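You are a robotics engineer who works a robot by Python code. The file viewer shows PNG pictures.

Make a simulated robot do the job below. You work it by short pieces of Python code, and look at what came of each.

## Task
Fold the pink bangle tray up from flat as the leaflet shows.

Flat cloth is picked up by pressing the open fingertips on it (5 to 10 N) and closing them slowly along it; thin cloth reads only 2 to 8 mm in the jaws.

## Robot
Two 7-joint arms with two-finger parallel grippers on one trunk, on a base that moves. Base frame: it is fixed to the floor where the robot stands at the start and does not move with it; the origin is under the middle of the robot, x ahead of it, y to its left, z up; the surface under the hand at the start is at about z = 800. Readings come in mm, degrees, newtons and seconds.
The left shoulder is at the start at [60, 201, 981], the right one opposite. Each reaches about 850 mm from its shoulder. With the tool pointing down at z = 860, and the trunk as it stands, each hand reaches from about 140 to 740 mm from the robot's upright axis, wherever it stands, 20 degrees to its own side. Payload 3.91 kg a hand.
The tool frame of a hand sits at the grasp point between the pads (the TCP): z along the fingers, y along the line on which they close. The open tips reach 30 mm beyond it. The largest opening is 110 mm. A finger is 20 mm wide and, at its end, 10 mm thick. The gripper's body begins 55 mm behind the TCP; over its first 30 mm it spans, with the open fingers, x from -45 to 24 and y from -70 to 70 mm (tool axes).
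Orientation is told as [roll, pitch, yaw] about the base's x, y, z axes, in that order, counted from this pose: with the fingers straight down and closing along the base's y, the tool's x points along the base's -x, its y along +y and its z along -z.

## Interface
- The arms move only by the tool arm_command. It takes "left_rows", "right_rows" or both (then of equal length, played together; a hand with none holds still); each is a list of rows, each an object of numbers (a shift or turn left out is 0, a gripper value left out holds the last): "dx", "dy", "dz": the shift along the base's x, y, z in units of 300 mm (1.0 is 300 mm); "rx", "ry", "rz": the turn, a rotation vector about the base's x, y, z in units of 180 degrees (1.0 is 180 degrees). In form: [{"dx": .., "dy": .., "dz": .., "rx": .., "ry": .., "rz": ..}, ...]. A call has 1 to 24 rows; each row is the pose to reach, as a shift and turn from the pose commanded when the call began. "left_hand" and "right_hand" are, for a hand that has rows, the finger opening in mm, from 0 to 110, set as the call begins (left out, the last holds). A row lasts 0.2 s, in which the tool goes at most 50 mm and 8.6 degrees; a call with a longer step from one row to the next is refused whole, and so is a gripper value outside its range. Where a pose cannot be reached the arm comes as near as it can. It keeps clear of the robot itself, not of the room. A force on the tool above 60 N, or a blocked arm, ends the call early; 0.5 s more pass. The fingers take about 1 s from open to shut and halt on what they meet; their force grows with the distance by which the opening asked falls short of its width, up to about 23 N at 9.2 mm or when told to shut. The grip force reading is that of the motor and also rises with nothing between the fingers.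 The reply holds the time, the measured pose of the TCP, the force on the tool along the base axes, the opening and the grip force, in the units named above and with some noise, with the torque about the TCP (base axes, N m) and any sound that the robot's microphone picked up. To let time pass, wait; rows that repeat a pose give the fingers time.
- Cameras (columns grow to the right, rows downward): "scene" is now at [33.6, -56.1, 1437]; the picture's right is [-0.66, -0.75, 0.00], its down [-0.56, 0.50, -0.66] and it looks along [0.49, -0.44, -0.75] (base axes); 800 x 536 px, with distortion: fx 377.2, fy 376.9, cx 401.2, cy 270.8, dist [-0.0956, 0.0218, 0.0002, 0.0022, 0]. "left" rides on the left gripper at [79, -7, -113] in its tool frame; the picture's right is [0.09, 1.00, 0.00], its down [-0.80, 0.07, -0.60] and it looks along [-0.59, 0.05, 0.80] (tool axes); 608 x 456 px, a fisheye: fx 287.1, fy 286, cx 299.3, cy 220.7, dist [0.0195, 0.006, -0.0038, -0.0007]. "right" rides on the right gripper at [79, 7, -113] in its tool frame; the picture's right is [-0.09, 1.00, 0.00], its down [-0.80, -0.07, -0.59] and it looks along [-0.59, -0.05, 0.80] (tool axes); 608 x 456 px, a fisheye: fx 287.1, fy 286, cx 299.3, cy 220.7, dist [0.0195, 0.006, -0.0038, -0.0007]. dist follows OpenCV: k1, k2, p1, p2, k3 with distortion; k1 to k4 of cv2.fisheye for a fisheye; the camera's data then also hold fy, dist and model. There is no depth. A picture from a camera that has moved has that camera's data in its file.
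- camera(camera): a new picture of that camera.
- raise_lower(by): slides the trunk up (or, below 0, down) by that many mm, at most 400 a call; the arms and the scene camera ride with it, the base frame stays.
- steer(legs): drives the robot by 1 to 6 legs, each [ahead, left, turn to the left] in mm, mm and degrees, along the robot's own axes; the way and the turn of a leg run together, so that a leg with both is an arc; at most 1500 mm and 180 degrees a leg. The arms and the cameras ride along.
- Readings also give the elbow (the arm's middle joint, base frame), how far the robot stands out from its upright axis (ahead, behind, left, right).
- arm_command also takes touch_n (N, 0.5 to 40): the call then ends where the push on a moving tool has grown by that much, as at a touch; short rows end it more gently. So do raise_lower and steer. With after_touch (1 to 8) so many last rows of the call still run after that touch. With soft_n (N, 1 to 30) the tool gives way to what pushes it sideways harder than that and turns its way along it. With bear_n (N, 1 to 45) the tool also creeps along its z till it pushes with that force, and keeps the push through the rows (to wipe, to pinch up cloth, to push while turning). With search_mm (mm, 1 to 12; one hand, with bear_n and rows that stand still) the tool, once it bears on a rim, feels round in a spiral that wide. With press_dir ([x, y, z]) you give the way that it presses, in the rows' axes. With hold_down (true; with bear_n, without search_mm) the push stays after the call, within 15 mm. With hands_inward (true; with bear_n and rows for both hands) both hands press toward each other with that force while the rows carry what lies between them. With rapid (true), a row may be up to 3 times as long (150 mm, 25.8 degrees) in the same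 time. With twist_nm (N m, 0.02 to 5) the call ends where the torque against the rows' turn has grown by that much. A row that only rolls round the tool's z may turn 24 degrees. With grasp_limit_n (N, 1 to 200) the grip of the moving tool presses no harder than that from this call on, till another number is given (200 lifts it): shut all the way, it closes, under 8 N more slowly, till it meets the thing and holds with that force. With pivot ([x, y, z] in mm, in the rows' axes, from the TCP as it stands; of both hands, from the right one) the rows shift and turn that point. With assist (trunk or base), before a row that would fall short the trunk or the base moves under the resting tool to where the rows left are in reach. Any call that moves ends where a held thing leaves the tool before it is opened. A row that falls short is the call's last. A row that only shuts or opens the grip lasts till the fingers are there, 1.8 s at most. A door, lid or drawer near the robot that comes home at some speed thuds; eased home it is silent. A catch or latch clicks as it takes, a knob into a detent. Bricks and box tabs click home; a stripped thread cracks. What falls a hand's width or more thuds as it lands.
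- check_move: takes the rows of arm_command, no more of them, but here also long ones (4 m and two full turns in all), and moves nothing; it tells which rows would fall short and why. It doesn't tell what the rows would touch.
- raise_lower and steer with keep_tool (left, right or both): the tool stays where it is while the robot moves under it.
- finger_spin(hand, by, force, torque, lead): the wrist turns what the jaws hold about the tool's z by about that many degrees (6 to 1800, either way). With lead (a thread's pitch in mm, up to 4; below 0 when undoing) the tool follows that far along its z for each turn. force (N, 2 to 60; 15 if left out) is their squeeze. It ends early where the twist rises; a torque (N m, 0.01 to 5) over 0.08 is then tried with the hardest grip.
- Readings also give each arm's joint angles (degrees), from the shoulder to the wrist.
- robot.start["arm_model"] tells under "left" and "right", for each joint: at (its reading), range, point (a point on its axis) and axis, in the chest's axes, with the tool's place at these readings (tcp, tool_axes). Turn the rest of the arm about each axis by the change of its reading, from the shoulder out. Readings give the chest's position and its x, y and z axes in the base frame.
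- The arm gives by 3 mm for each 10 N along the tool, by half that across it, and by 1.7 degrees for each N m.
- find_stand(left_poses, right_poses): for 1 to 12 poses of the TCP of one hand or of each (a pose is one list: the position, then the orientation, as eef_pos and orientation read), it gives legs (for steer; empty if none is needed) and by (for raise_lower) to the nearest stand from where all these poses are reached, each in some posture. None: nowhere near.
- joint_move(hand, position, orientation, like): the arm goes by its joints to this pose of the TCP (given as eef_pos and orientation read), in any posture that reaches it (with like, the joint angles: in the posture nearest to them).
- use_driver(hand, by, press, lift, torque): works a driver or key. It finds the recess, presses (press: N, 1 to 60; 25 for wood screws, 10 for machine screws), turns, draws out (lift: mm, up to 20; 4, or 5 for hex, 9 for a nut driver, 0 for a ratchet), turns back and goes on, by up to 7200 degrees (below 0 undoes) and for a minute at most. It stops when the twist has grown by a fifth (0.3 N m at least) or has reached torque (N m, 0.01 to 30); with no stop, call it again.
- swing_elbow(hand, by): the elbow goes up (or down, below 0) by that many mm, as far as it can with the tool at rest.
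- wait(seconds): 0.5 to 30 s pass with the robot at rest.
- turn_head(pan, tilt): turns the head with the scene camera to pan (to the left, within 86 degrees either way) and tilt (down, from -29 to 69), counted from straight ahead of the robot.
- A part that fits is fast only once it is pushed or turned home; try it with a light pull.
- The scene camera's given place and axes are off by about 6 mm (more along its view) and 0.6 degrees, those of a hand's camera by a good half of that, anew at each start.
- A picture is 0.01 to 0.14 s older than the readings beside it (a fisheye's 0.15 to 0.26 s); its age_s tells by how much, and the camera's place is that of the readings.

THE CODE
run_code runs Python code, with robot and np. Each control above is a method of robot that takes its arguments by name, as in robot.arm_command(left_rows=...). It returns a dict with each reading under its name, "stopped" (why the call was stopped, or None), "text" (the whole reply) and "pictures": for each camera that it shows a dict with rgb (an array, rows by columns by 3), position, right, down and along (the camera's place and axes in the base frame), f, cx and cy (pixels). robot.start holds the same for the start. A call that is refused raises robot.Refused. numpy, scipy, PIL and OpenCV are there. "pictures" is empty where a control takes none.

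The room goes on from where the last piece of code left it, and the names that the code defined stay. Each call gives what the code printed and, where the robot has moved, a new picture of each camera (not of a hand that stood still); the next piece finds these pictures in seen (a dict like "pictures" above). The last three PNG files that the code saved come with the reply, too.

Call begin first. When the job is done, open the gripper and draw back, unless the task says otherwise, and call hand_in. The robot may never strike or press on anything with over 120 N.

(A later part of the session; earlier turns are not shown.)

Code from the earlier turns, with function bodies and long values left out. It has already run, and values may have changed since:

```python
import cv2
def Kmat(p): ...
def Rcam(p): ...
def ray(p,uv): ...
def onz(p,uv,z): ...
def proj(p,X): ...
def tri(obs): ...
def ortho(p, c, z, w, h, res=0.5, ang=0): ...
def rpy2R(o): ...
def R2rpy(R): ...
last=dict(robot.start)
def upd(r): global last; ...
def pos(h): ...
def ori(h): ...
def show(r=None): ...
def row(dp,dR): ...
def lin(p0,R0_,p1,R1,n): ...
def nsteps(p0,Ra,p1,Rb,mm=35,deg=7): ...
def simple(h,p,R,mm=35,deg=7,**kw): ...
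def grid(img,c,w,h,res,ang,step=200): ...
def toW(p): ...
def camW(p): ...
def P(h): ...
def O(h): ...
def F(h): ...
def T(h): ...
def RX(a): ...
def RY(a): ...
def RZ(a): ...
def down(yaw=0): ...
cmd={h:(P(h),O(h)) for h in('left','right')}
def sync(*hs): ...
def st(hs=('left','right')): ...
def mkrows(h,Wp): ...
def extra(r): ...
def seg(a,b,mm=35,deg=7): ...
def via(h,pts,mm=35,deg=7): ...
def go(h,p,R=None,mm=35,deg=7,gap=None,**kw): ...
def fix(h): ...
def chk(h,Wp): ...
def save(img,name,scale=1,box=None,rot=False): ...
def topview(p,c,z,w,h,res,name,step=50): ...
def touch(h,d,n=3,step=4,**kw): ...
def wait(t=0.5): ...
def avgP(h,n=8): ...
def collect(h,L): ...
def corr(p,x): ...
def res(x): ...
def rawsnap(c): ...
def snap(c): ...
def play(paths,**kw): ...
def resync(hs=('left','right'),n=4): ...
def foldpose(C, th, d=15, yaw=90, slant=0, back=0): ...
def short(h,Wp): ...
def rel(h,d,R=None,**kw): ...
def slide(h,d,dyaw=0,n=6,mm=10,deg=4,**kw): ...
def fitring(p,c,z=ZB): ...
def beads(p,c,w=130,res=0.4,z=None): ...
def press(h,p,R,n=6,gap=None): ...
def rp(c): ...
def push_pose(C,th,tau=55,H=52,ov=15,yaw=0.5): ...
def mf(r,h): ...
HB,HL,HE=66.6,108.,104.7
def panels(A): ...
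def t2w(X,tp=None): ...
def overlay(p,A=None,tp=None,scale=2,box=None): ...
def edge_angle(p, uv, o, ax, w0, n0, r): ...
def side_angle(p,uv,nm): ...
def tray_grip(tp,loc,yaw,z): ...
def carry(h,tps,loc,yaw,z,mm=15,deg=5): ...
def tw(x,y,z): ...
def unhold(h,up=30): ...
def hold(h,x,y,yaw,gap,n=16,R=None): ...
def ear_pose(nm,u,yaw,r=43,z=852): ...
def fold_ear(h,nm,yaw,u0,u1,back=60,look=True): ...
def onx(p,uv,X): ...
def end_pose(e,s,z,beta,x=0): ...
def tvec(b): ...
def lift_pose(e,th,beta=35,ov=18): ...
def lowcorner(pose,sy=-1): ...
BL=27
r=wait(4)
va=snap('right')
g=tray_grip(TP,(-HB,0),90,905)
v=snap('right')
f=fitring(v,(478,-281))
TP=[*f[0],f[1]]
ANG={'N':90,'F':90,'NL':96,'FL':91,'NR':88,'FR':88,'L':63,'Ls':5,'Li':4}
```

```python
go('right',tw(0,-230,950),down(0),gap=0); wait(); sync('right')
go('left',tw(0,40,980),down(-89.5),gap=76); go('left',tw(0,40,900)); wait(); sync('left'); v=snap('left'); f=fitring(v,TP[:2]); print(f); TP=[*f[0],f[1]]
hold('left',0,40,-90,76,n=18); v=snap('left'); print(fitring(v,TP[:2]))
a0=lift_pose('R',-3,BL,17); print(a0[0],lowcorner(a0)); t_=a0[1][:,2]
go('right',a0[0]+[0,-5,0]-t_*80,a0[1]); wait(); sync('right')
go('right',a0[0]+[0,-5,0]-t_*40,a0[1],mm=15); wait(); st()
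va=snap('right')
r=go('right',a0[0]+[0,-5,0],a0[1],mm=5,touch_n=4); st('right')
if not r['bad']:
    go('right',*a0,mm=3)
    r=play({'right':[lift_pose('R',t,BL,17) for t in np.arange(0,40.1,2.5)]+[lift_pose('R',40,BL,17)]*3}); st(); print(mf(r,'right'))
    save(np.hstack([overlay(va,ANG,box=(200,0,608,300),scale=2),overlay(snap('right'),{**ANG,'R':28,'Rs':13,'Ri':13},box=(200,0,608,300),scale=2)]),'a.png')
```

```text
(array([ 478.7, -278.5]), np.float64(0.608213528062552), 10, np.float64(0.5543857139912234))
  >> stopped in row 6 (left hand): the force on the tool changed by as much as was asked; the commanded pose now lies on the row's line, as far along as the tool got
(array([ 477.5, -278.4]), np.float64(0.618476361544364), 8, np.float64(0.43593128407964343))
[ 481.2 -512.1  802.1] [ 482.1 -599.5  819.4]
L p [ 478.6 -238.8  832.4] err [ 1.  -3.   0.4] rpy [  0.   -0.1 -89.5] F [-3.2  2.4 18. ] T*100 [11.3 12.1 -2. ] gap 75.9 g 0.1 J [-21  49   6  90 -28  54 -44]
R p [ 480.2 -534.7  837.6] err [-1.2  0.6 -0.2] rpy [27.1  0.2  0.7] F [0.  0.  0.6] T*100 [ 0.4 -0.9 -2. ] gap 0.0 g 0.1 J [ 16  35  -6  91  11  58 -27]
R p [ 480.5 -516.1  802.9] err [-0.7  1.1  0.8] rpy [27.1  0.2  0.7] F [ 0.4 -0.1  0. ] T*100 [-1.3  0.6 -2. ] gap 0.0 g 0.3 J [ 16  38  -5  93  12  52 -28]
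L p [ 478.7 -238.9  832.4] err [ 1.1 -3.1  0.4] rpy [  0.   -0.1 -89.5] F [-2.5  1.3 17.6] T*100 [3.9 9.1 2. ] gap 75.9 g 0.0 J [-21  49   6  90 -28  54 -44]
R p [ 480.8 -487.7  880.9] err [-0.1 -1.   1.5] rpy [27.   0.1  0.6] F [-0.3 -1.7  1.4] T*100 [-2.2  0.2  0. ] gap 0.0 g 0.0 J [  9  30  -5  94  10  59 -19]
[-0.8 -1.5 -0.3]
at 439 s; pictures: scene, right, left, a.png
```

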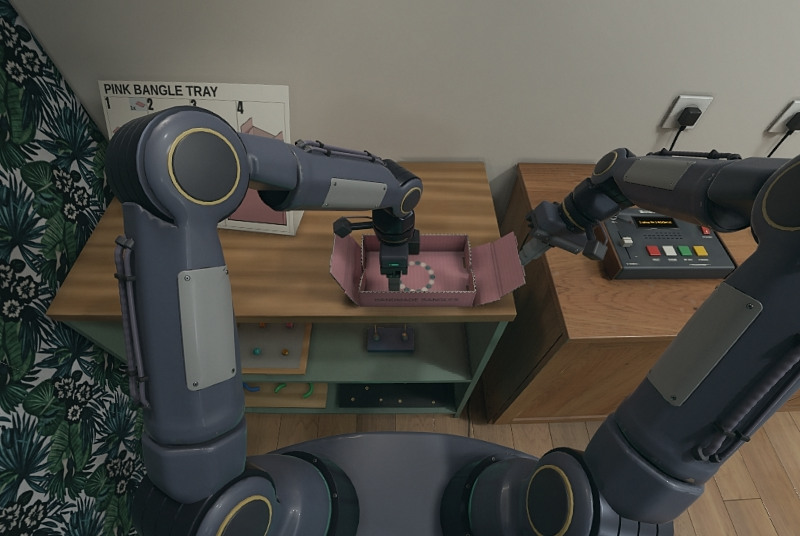

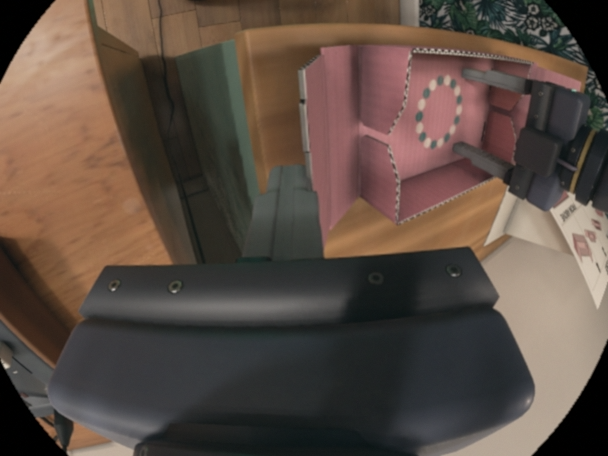

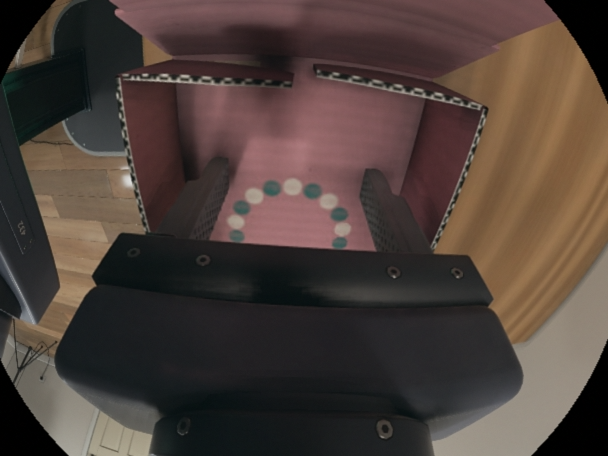

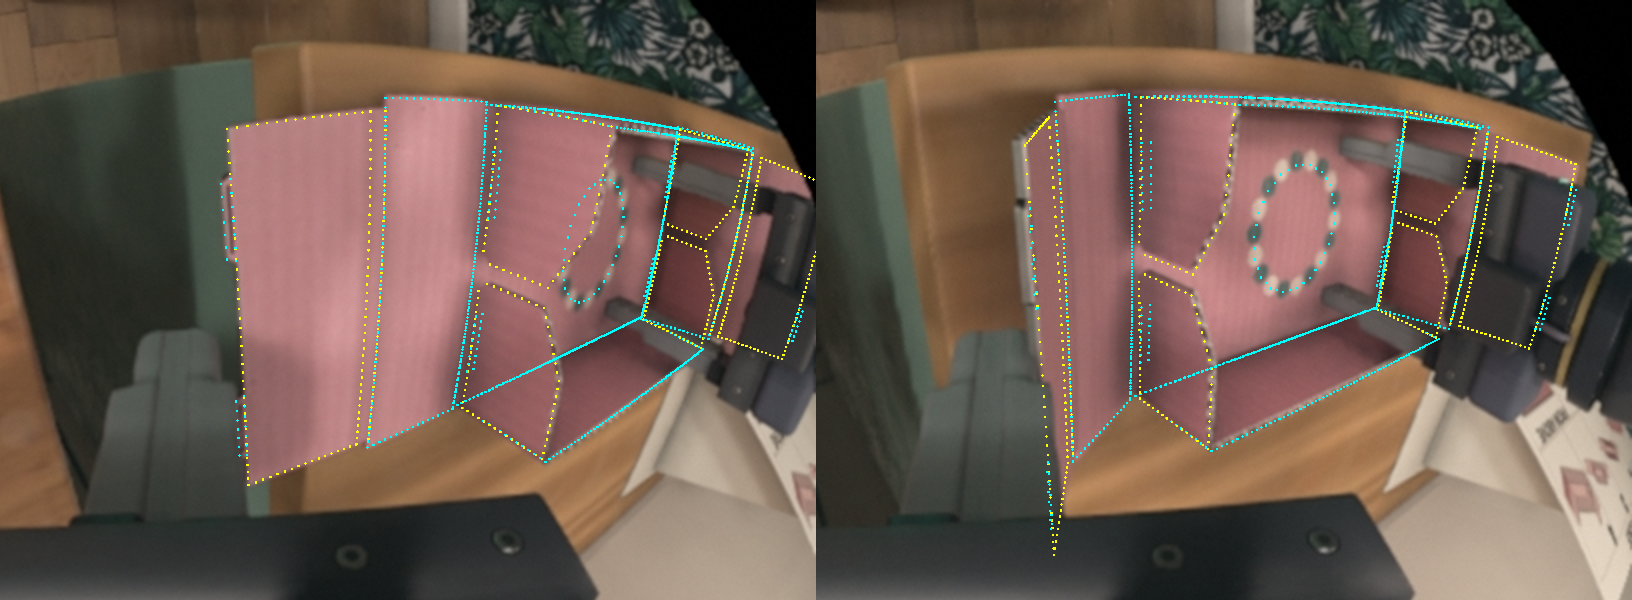

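```python
r=play({'right':[lift_pose('R',t,BL,17) for t in np.r_[np.arange(42.5,63,2.5),np.arange(64,82.1,1.5)]]+[lift_pose('R',82,BL,17)]*3}); st('right'); print(mf(r,'right'))
for t in (85,88,91,94):
    r=play({'right':[lift_pose('R',t,BL,17)]*4}); m=mf(r,'right'); print(t,P('right'),m)
    if np.linalg.norm(m)>6: break
wait(3)
rel('right',(0,-45,8),mm=5); rel('right',(0,-35,55),mm=15); wait(1); st('right')
GAP=44
def U_pose(e,U,beta,g=GAP):
    t,ee=tvec(beta); c=np.array(U,float)-30*t-(g/2+5)*ee
    return end_pose(e,c[0],c[1],beta)
def rollU(psi,beta,r=38):
    a=np.radians(psi); h3=np.array([0,53.2])+6.5*np.array([np.sin(a/2),np.cos(a/2)]); f=np.array([np.sin(a),np.cos(a)]); n=np.array([-np.cos(a),np.sin(a)])
    t,ee=tvec(beta); return h3+r*f+n*(1.5+4*abs(n@ee))
def Lw_pose(e,s,z,beta,g):
    t,ee=tvec(beta); c=np.array([s,z],float)-30*t+(g/2)*ee
    return end_pose(e,c[0],c[1],beta)
for psi in range(0,111,10):
    U=rollU(psi,20); t,ee=tvec(20); print(psi,U,'Lw',U-(GAP+5)*ee)
path=[U_pose('R',(-62,86),20)]+[U_pose('R',rollU(p_,20),20) for p_ in range(0,91,15)]+[Lw_pose('R',-3,30,10,44),Lw_pose('R',-3,20,0,44),Lw_pose('R',-2,10,0,10)]
print(short('right',path))
va=snap('right'); save(overlay(va,{**ANG,'R':63,'Rs':5,'Ri':4},box=(200,0,608,300),scale=3),'a.png')
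```

```text
R p [ 480.  -415.2  869.4] err [-0.2  0.6  1.3] rpy [27.1  0.2  0.6] F [-0.4 -1.8  1.7] T*100 [-3.9 -3.7 -2. ] gap 0.0 g 0.1 J [  2  32  -3  98  11  52 -12]
[ 0.8 -1.9  1.2]
85 [ 477.9 -413.8  868.6] [ 1.3 -1.7  1.6]
88 [ 478.9 -411.7  869. ] [ 1.8 -1.9 -0.8]
91 [ 479.6 -409.2  869.1] [ 1.3 -2.9 -1.3]
94 [ 478.6 -409.3  869. ] [-1.6 -7.7  1.6]
R p [ 478.5 -486.3  932.8] err [-1.6  0.2  1.3] rpy [27.1  0.1  0.6] F [ 0.1  0.  -0.7] T*100 [ 2.2 -0.2  1. ] gap 0.0 g 0.4 J [  7  25  -4  91   9  66 -15]
0 [-5.3 97.7] Lw [-51.3  80.9]
10 [ 2.3 98. ] Lw [-43.8  81.2]
20 [ 9.8 96.9] Lw [-36.2  80.1]
30 [17.2 94.4] Lw [-28.9  77.7]
40 [24.  90.7] Lw [-22.1  73.9]
50 [30.  85.7] Lw [-16.  69.]
60 [35.1 79.7] Lw [-11.  63.]
70 [38.9 72.9] Lw [-7.1 56.2]
80 [41.2 66.9] Lw [-4.8 50.2]
90 [42.6 60.7] Lw [-3.4 43.9]
100 [43.  54.2] Lw [-3.  37.5]
110 [42.4 47.8] Lw [-3.6 31. ]
every row is in reach
at 456 s; pictures: scene, right, a.png
```

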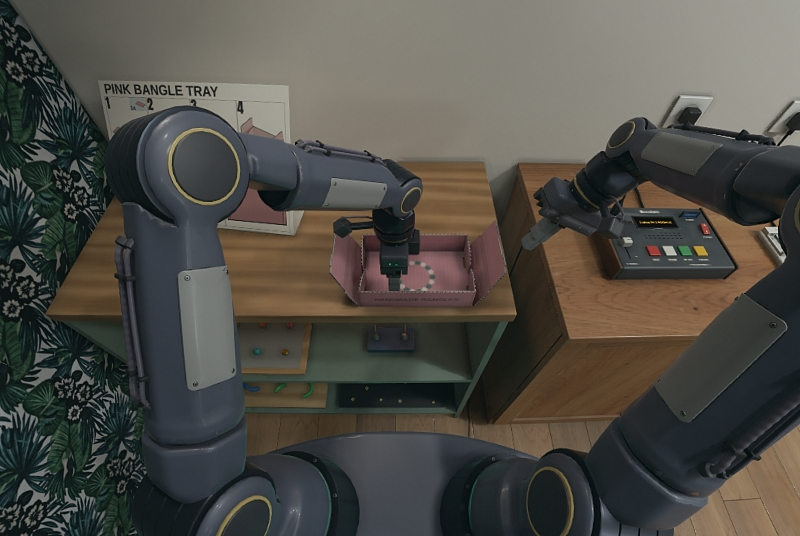

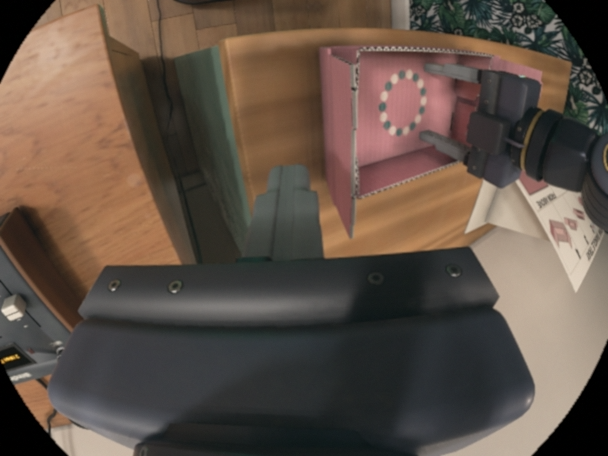

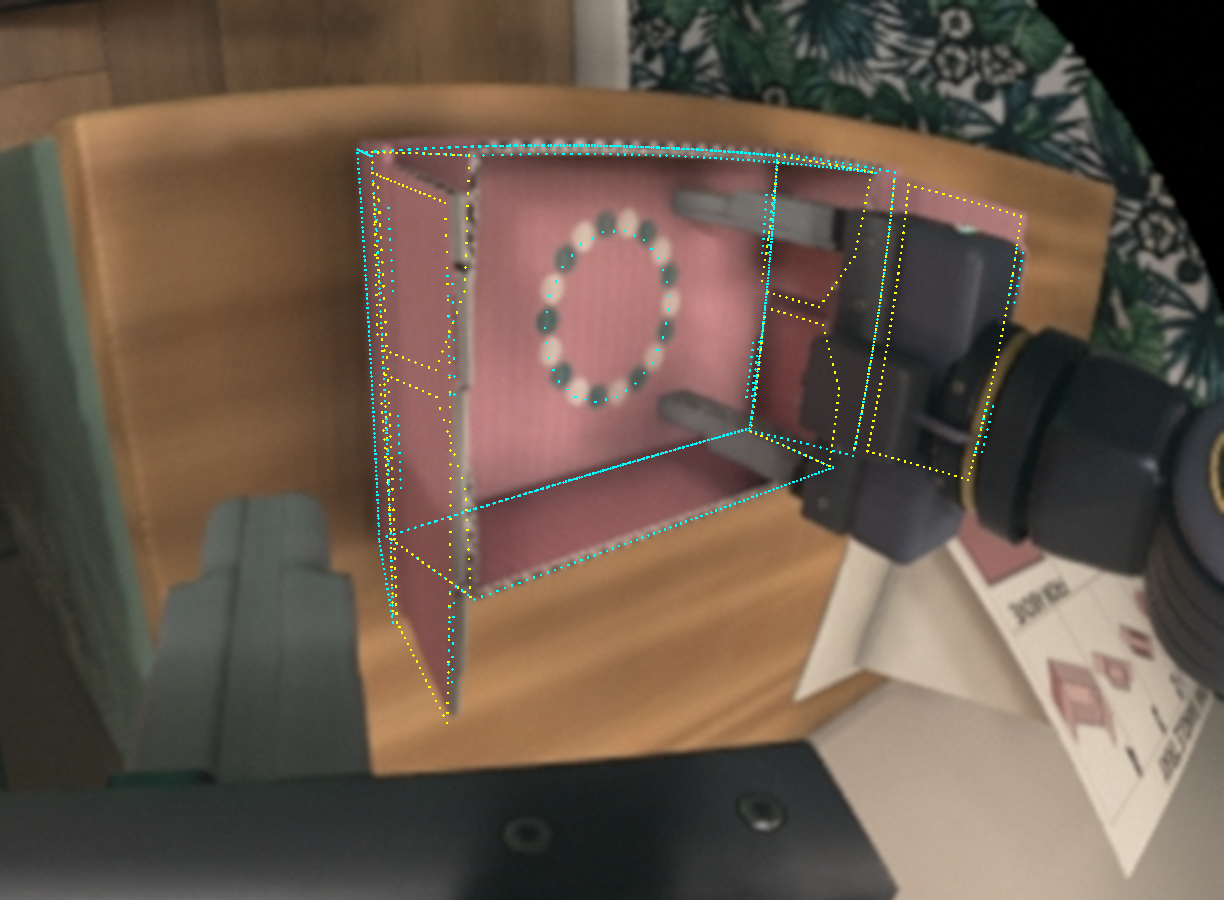

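```python
f=fitring(va,TP[:2]); print(f,TP)
TP=[478.0,-277.9,0.6]
go('right',*U_pose('R',(-70,100),20),gap=GAP,mm=15); wait(); 
go('right',*U_pose('R',(-62,86),20),mm=10); st('right')
Wp=via('right',[U_pose('R',rollU(0,20,35),20)],mm=5)+[U_pose('R',rollU(p_,20),20) for p_ in range(10,41,5)]
r=play({'right':Wp+[Wp[-1]]*3}); st('right'); print(mf(r,'right')); va=snap('right')
Wp=[U_pose('R',rollU(p_,20),20) for p_ in range(45,76,5)]
r=play({'right':Wp+[Wp[-1]]*3}); st(); print(mf(r,'right')); vb=snap('right')
save(np.hstack([overlay(va,{**ANG,'R':90,'Rs':20,'Ri':20},box=(200,0,550,300),scale=2.4),overlay(vb,{**ANG,'R':90,'Rs':38,'Ri':37},box=(200,0,550,300),scale=2.4)]),'a.png')
```

```text
None [np.float64(478.7034941270814), np.float64(-278.5286672177842), np.float64(0.608213528062552)]
R p [ 480.2 -483.6  906.8] err [ 0.1 -0.1  0.4] rpy [20.3  0.3  0.5] F [-0.4 -0.1  0.2] T*100 [ 1.9  0.7 -2. ] gap 44.3 g 0.0 J [  3  27  -6  93   3  61 -10]
R p [ 477.7 -399.2  912.6] err [-1.5 -1.6  1.6] rpy [20.1  0.3  0.4] F [ 0.7 -3.5  0.2] T*100 [-4.1 -0.6 -6. ] gap 43.8 g 0.1 J [-7 28 -4 96  2 56  1]
[ 1.2 -2.9 -0.4]
L p [ 479.  -239.   832.4] err [ 1.4 -3.2  0.4] rpy [  0.   -0.2 -89.5] F [-1.8  0.8 17.4] T*100 [ 5.9 17.5 -1. ] gap 76.1 g 0.0 J [-21  49   6  90 -28  54 -45]
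R p [ 477.5 -379.4  892.3] err [-1.6  1.9  2. ] rpy [20.3  0.3  0.4] F [ 1.8 -2.5  2.1] T*100 [ 1.5 -3.7 -7. ] gap 44.4 g 0.1 J [-8 31 -4 98  3 52  2]
[ 0.7 -1.4  1.7]
at 464 s; pictures: scene, right, a.png
```

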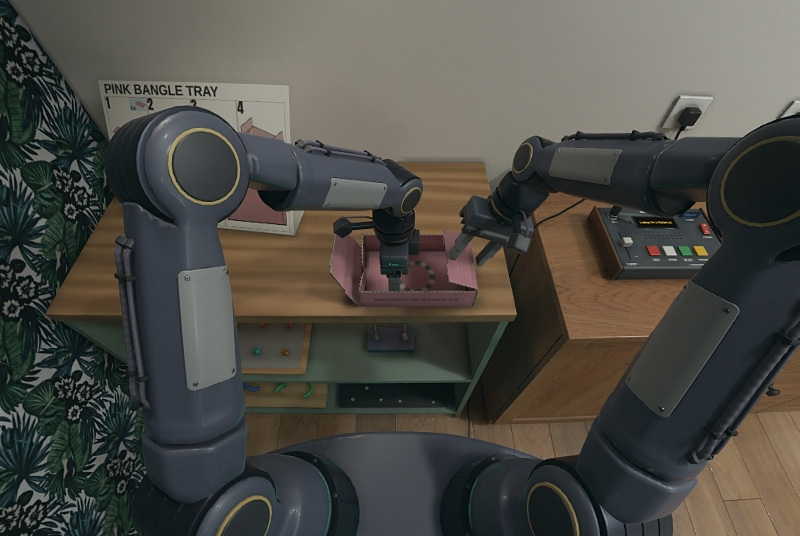

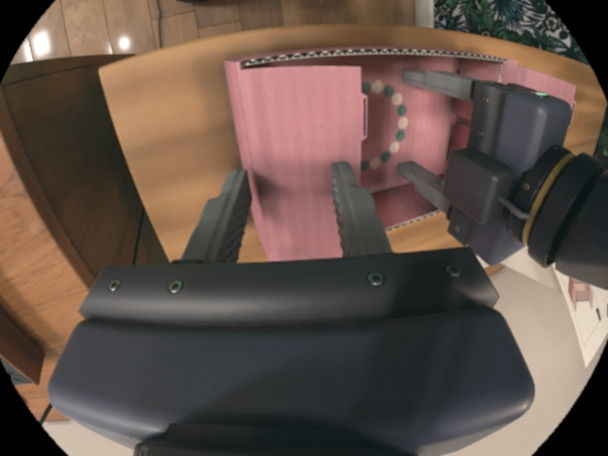

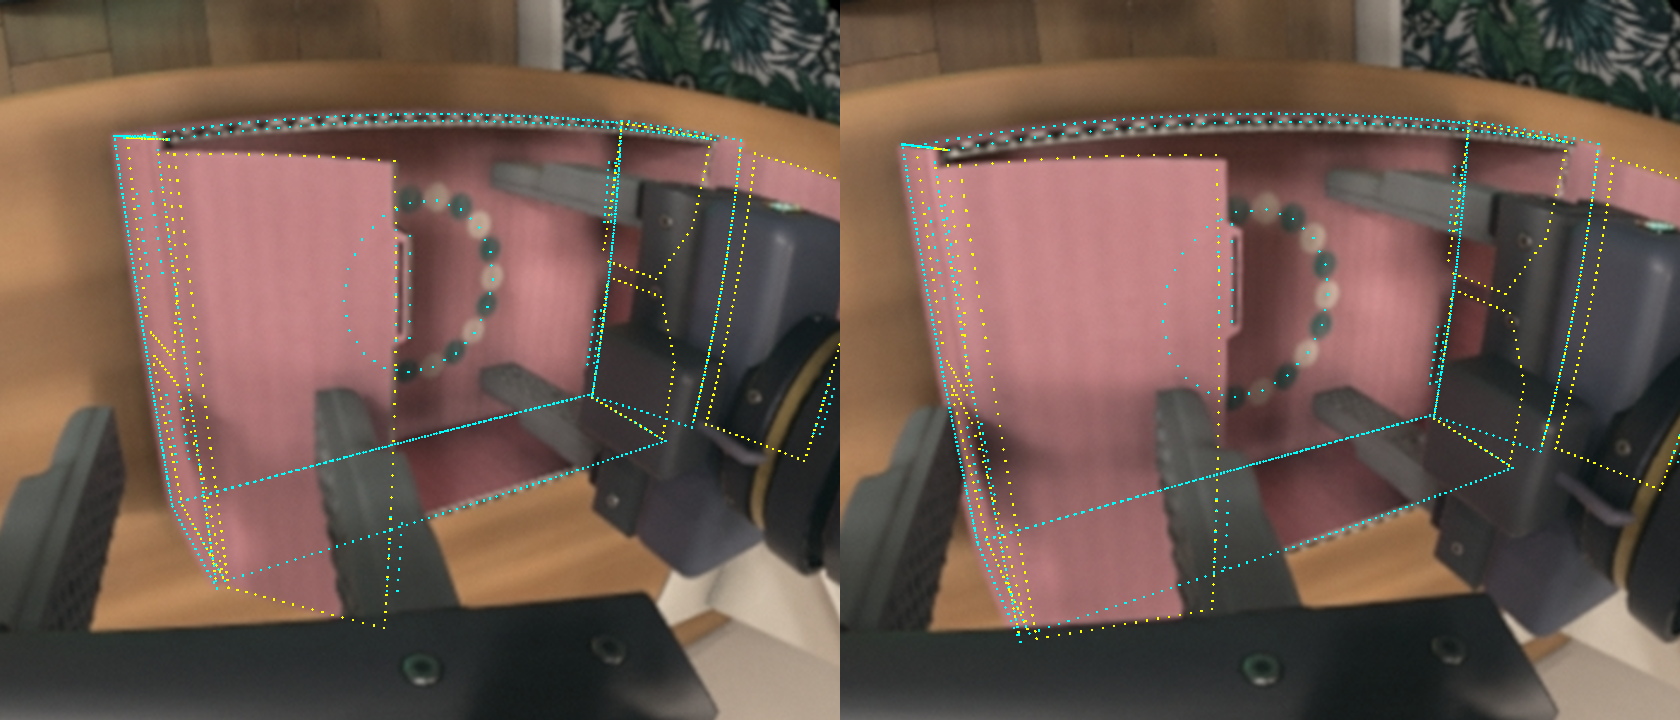

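```python
for a,b in((75,90),(90,100),(100,112)):
    Wp=[U_pose('R',rollU(p_,20),20) for p_ in np.linspace(a,b,6)[1:]]
    r=play({'right':Wp+[Wp[-1]]*3}); print(b,P('right'),P('right')-cmd['right'][0],mf(r,'right'),F('left'))
    if b==90: va=snap('right')
    if np.linalg.norm(mf(r,'right'))>8: break
vb=snap('right')
save(np.hstack([overlay(va,{**ANG,'R':90,'Rs':45,'Ri':45},box=(200,0,550,300),scale=2.4),overlay(vb,{**ANG,'R':90,'Rs':b/2,'Ri':b/2},box=(200,0,550,300),scale=2.4)]),'a.png')
```

```text
90 [ 478.  -377.1  882.1] [-1.1  1.8  1.1] [0.1 0.4 2.9] [-1.1  1.6 16.5]
100 [ 478.4 -376.4  877.1] [-0.6  2.1  2.5] [ 1.4 -0.4  3.4] [-2.2  0.3 17.7]
112 [ 478.4 -377.7  868.3] [-0.6  1.7  1.5] [1.2 0.6 2.2] [-0.9  1.4 17.7]
at 469 s; pictures: scene, right, a.png
```

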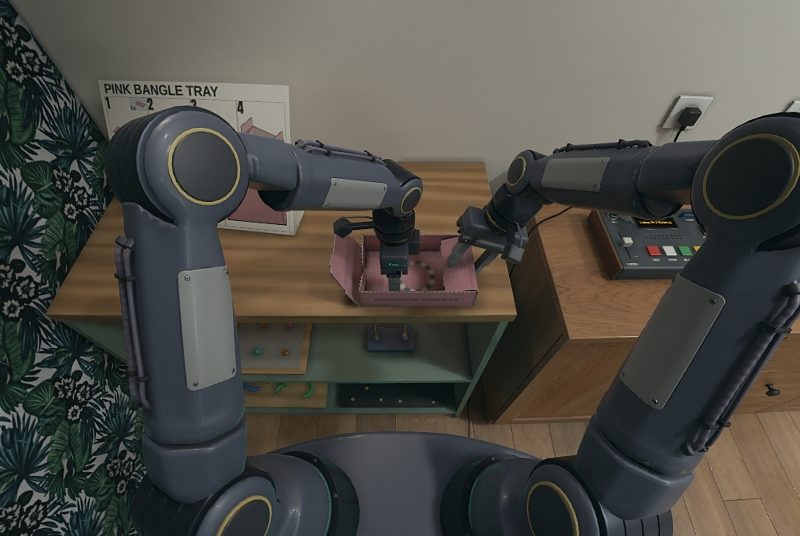

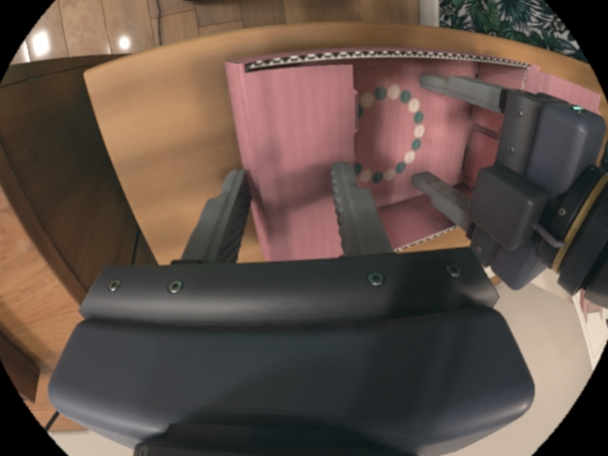

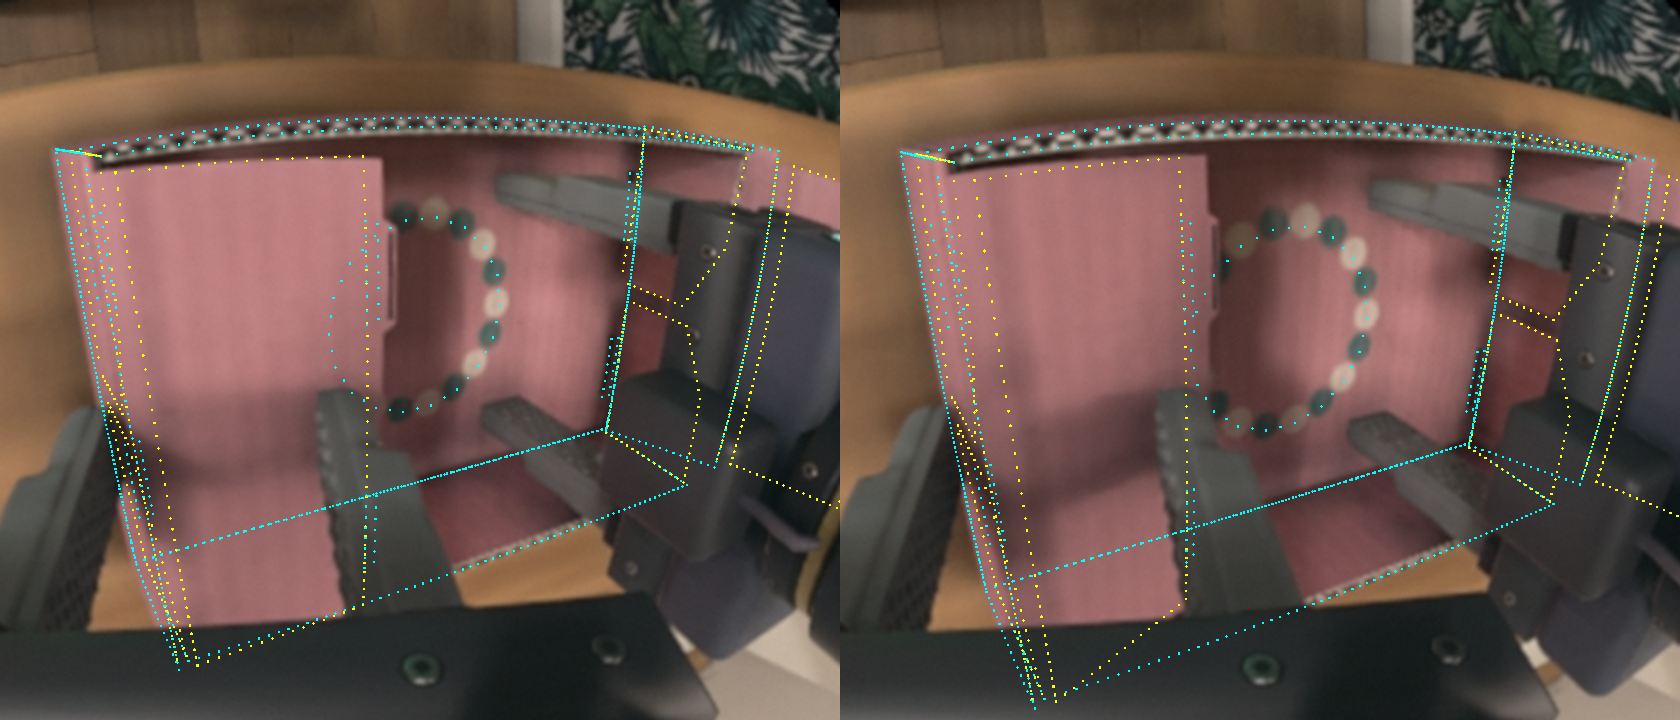

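```python
def roll_step(h,e,s,z,beta,g,n=6,**kw):
    b=Lw_pose(e,s,z,beta,g); a=cmd[h]
    Wp=lin(a[0],a[1],b[0],b[1],n)
    r=play({h:Wp+[Wp[-1]]*3},**{h+'_hand':g},**kw)
    print((s,z,beta,g),P(h)-cmd[h][0],'F',mf(r,h),'gap',last[h+'_finger_gap'],'g',last[h+'_gripper_force'],'other',F('left' if h=='right' else 'right'))
    return r
roll_step('right','R',-3.8,28,10,44)
roll_step('right','R',-3.8,24,5,38); va=snap('right')
roll_step('right','R',-3.8,20,0,31); vb=snap('right')
save(np.hstack([overlay(va,{**ANG,'R':90,'Rs':66,'Ri':66},box=(200,0,550,300),scale=2.4),overlay(vb,{**ANG,'R':90,'Rs':74,'Ri':74},box=(200,0,550,300),scale=2.4)]),'a.png')
```

```text
(-3.8, 28, 10, 44) [-0.6  0.8  1.6] F [-0.6  0.2  1.6] gap 44.7 g 0.1 other [-1.3 -0.1 17.8]
  >> stopped in row 6 (right hand): the held thing left the tool; the commanded pose is now the measured one
(-3.8, 24, 5, 38) [0. 0. 0.] F None gap 38.8 g 2.0 other [-1.7 -0.1 17.5]
(-3.8, 20, 0, 31) [ 1.5 -0.4  0.3] F [-0.   1.6  2.4] gap 30.9 g 1.1 other [-1.8  1.  17. ]
at 475 s; pictures: scene, right, a.png
```

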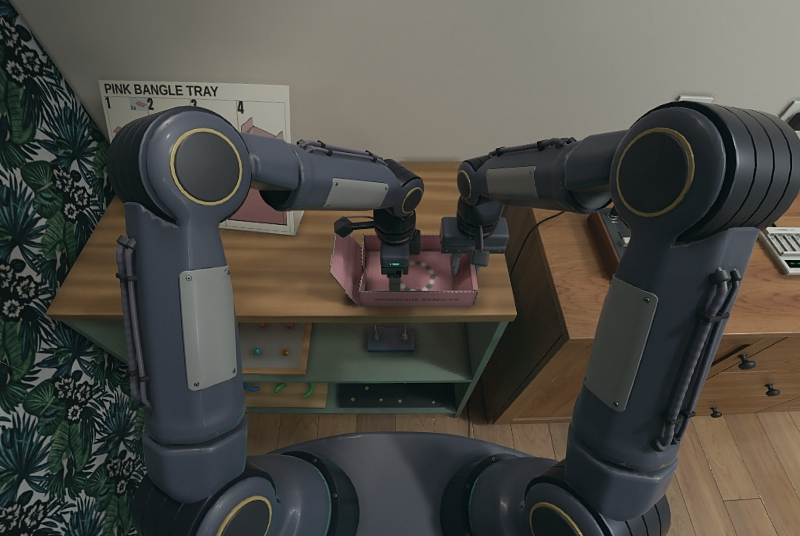

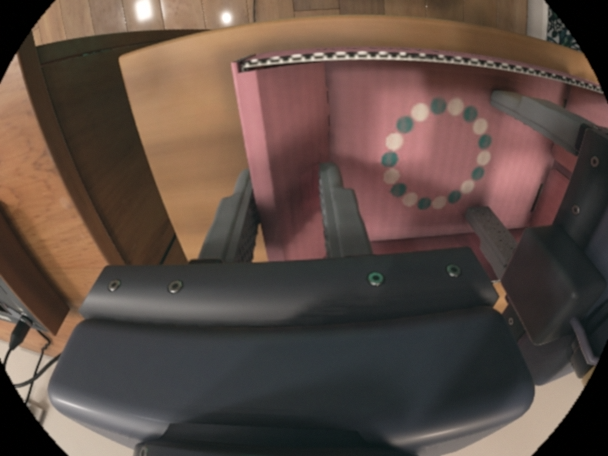

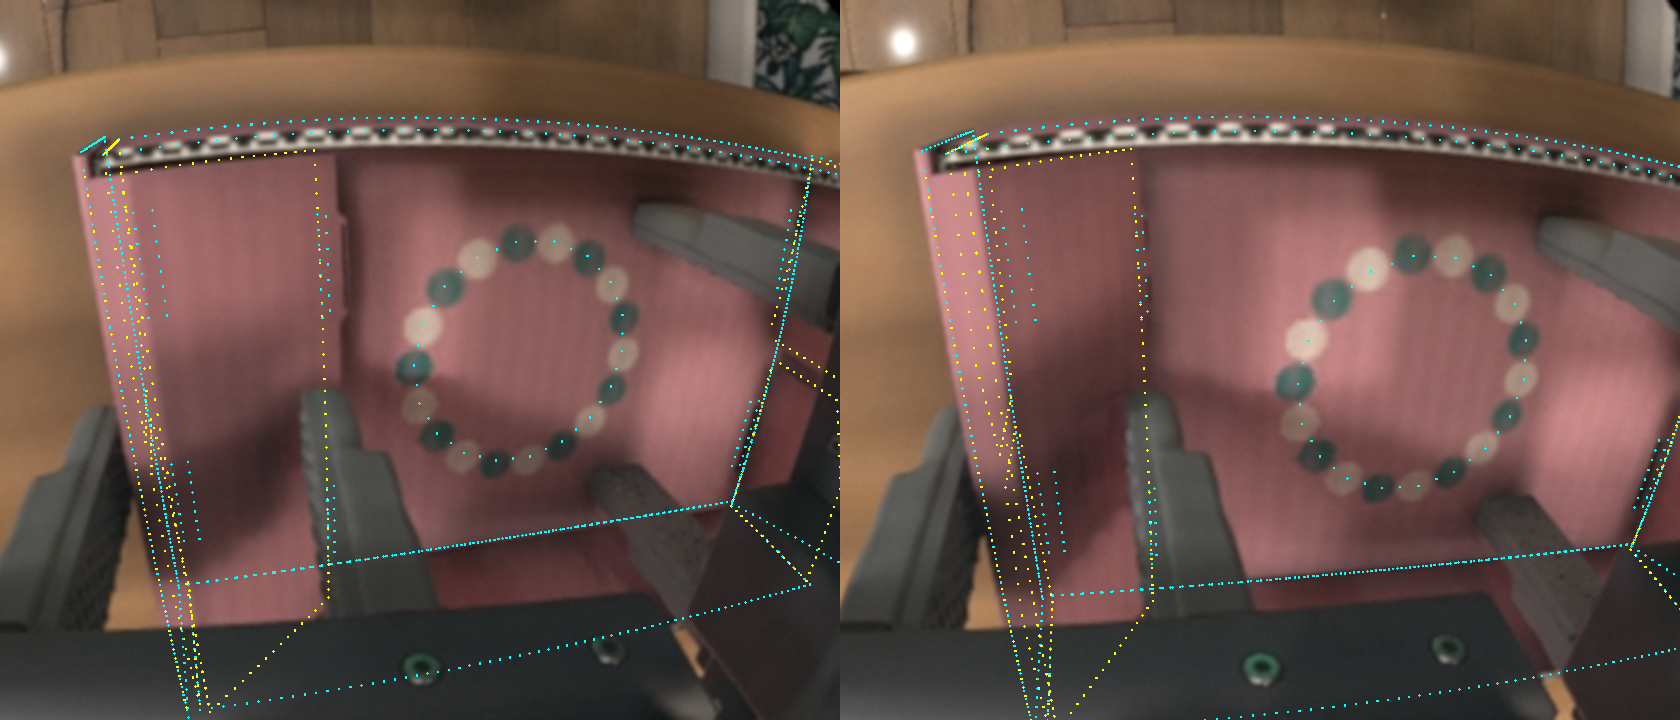

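```python
roll_step('right','R',-3.0,17,0,24); va=snap('right')
roll_step('right','R',-2.8,14,0,17); vb=snap('right')
save(np.hstack([overlay(va,{**ANG,'R':90,'Rs':80,'Ri':80},box=(200,0,550,300),scale=2.4),overlay(vb,{**ANG,'R':90,'Rs':85,'Ri':85},box=(200,0,550,300),scale=2.4)]),'a.png')
```

```text
>> stopped in row 7 (right hand): the held thing left the tool; the commanded pose is now the measured one
(-3.0, 17, 0, 24) [0. 0. 0.] F None gap 24.3 g 1.0 other [-2.2  1.8 18.3]
(-2.8, 14, 0, 17) [0.5 1.8 4.2] F [3.8 4.  5.8] gap 22.2 g 11.7 other [-2.1  0.3 17.9]
at 479 s; pictures: scene, right, a.png
```

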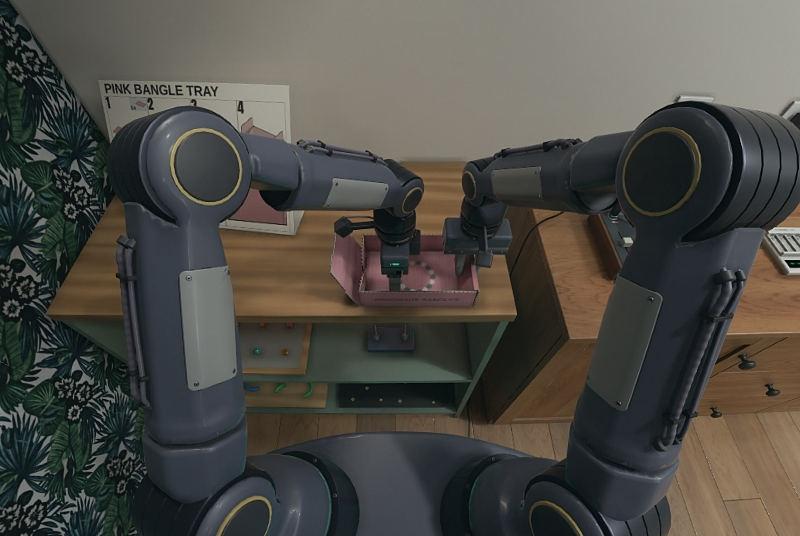

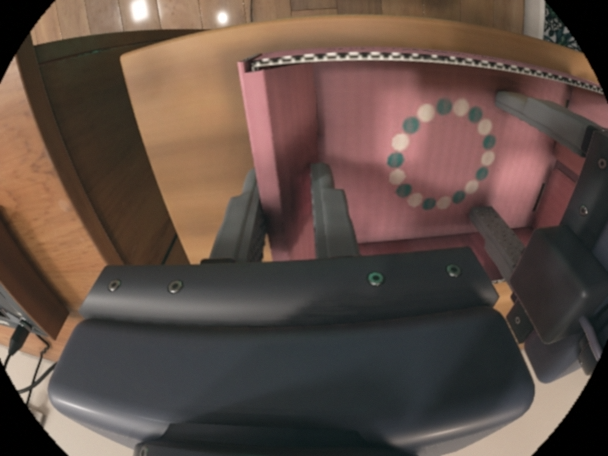

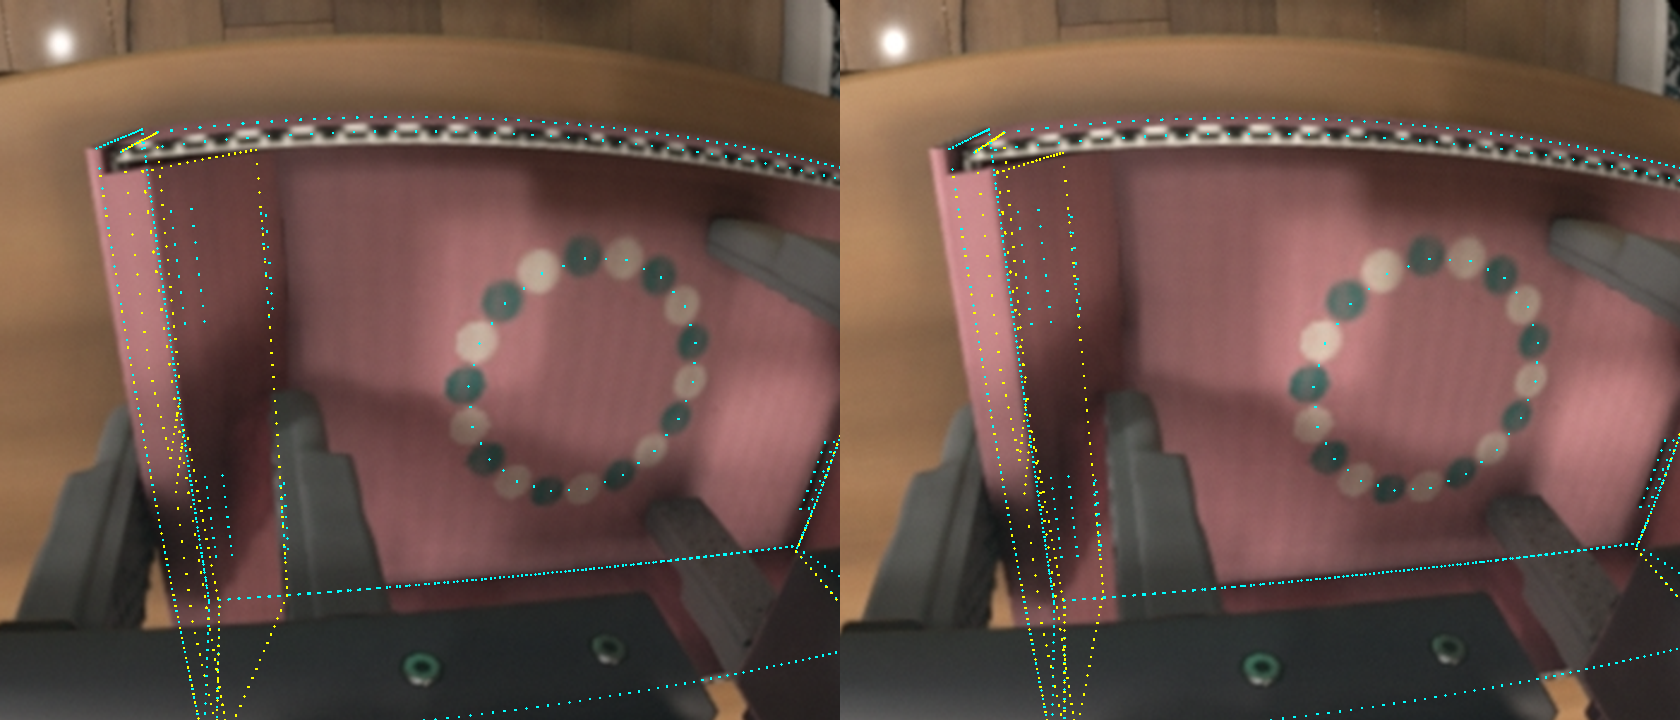

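```python
unhold('left',12); st()
r=rel('right',(0,0,3),mm=1); st('right')
r=play({'right':[cmd['right']]*8},right_hand=12,grasp_limit_n=200); st('right'); print(mf(r,'right'))
wait(1); st('right')
vb=snap('right'); f=fitring(vb,TP[:2]); print(f)
save(overlay(vb,{**ANG,'R':90,'Rs':88,'Ri':88},tp=[*f[0],f[1]] if f else None,box=(200,0,550,300),scale=3),'a.png')
```

```text
L p [ 479.5 -236.7  837.9] err [0. 0. 0.] rpy [ -0.    0.2 -89.5] F [-0.1 -0.8  0.2] T*100 [-1.7  1.5  4. ] gap 76.1 g 0.0 J [-22  48   6  90 -28  54 -44]
R p [ 479.7 -379.2  849.1] err [0.6 1.  3.7] rpy [ 0.9 -0.2  0.3] F [1.6 1.  6.4] T*100 [38.5 -7.1  0. ] gap 22.1 g 11.2 J [-23  38 -14  98 -14  49  20]
R p [ 478.5 -378.6  850.4] err [-0.6  1.6  2. ] rpy [ 0.6 -0.1  0.4] F [ 0.1 -0.7  0.6] T*100 [ 32.7  -6.2 -15. ] gap 22.0 g 11.6 J [-23  38 -14  98 -14  49  20]
R p [ 478.4 -378.7  850.3] err [-0.7  1.5  1.9] rpy [ 0.7 -0.3  0.4] F [-0.1 -1.8  2.1] T*100 [40.7 -1.9 -1. ] gap 20.5 g 20.8 J [-23  38 -14  98 -14  49  20]
[ 0.1 -0.8  1.6]
R p [ 478.4 -378.7  850.2] err [-0.7  1.5  1.8] rpy [ 0.7 -0.3  0.4] F [-0.4 -1.   2. ] T*100 [37.5 -2.1 -2. ] gap 20.4 g 20.1 J [-23  38 -14  98 -14  49  20]
(array([ 476.1, -281.1]), np.float64(0.17166477137832264), 11, np.float64(0.6243869663156829))
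at 484 s; pictures: scene, left, a.png
```

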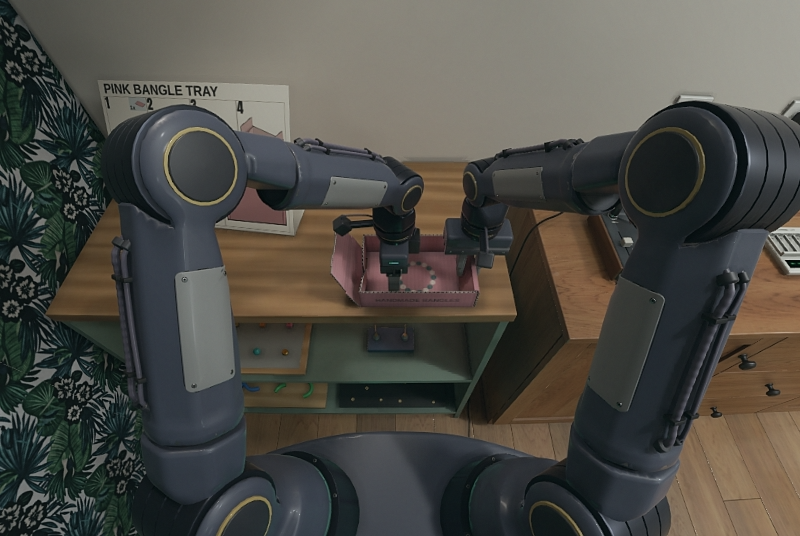

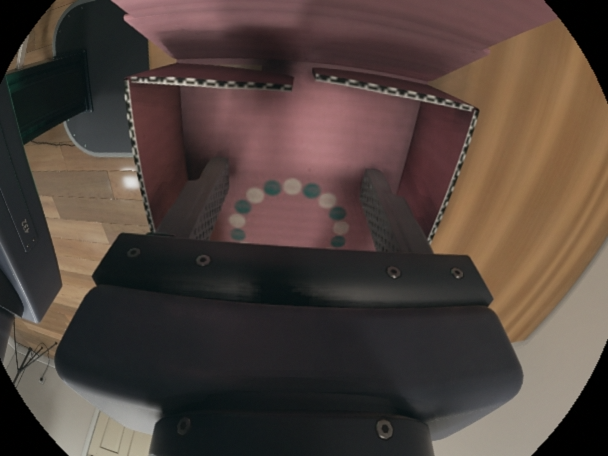

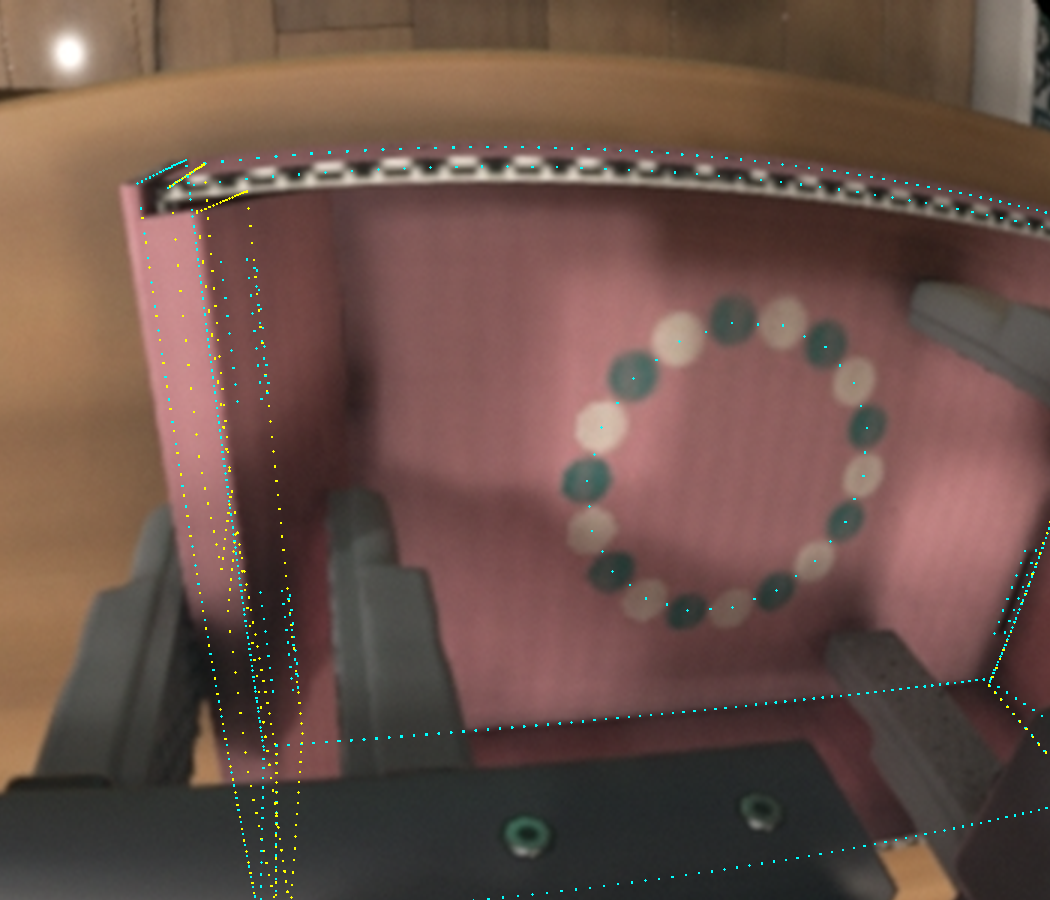

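```python
def avgsnap(c,n=6):
    L=[snap(c) for _ in range(n)]; q=dict(L[-1]); q['rgb']=np.mean([l['rgb'].astype(float) for l in L],0); return q
def enh(p,box,scale=5,g=0.7):
    a=np.array(p['rgb'],float)[box[1]:box[3],box[0]:box[2]]
    a=cv2.resize(a,None,fx=scale,fy=scale,interpolation=cv2.INTER_CUBIC)
    lo,hi=np.percentile(a,0.5),np.percentile(a,99); return (np.clip((a-lo)/(hi-lo),0,1)**g*255).astype(np.uint8)
TP=[*f[0],f[1]]
va=avgsnap('right'); save(enh(va,(225,40,385,220),6),'a.png')
rel('left',(0,0,75),mm=20)
Rl=RX(-28)@down(-89.5)
s_=short('left',[(tw(0,5,905),Rl)]); print(s_)
go('left',tw(0,5,915),Rl,mm=15,gap=100); wait()
vl=avgsnap('left'); save(enh(vl,(200,100,400,250),6),'b.png')
```

```text
every row is in reach
at 487 s; pictures: scene, left, a.png, b.png
```

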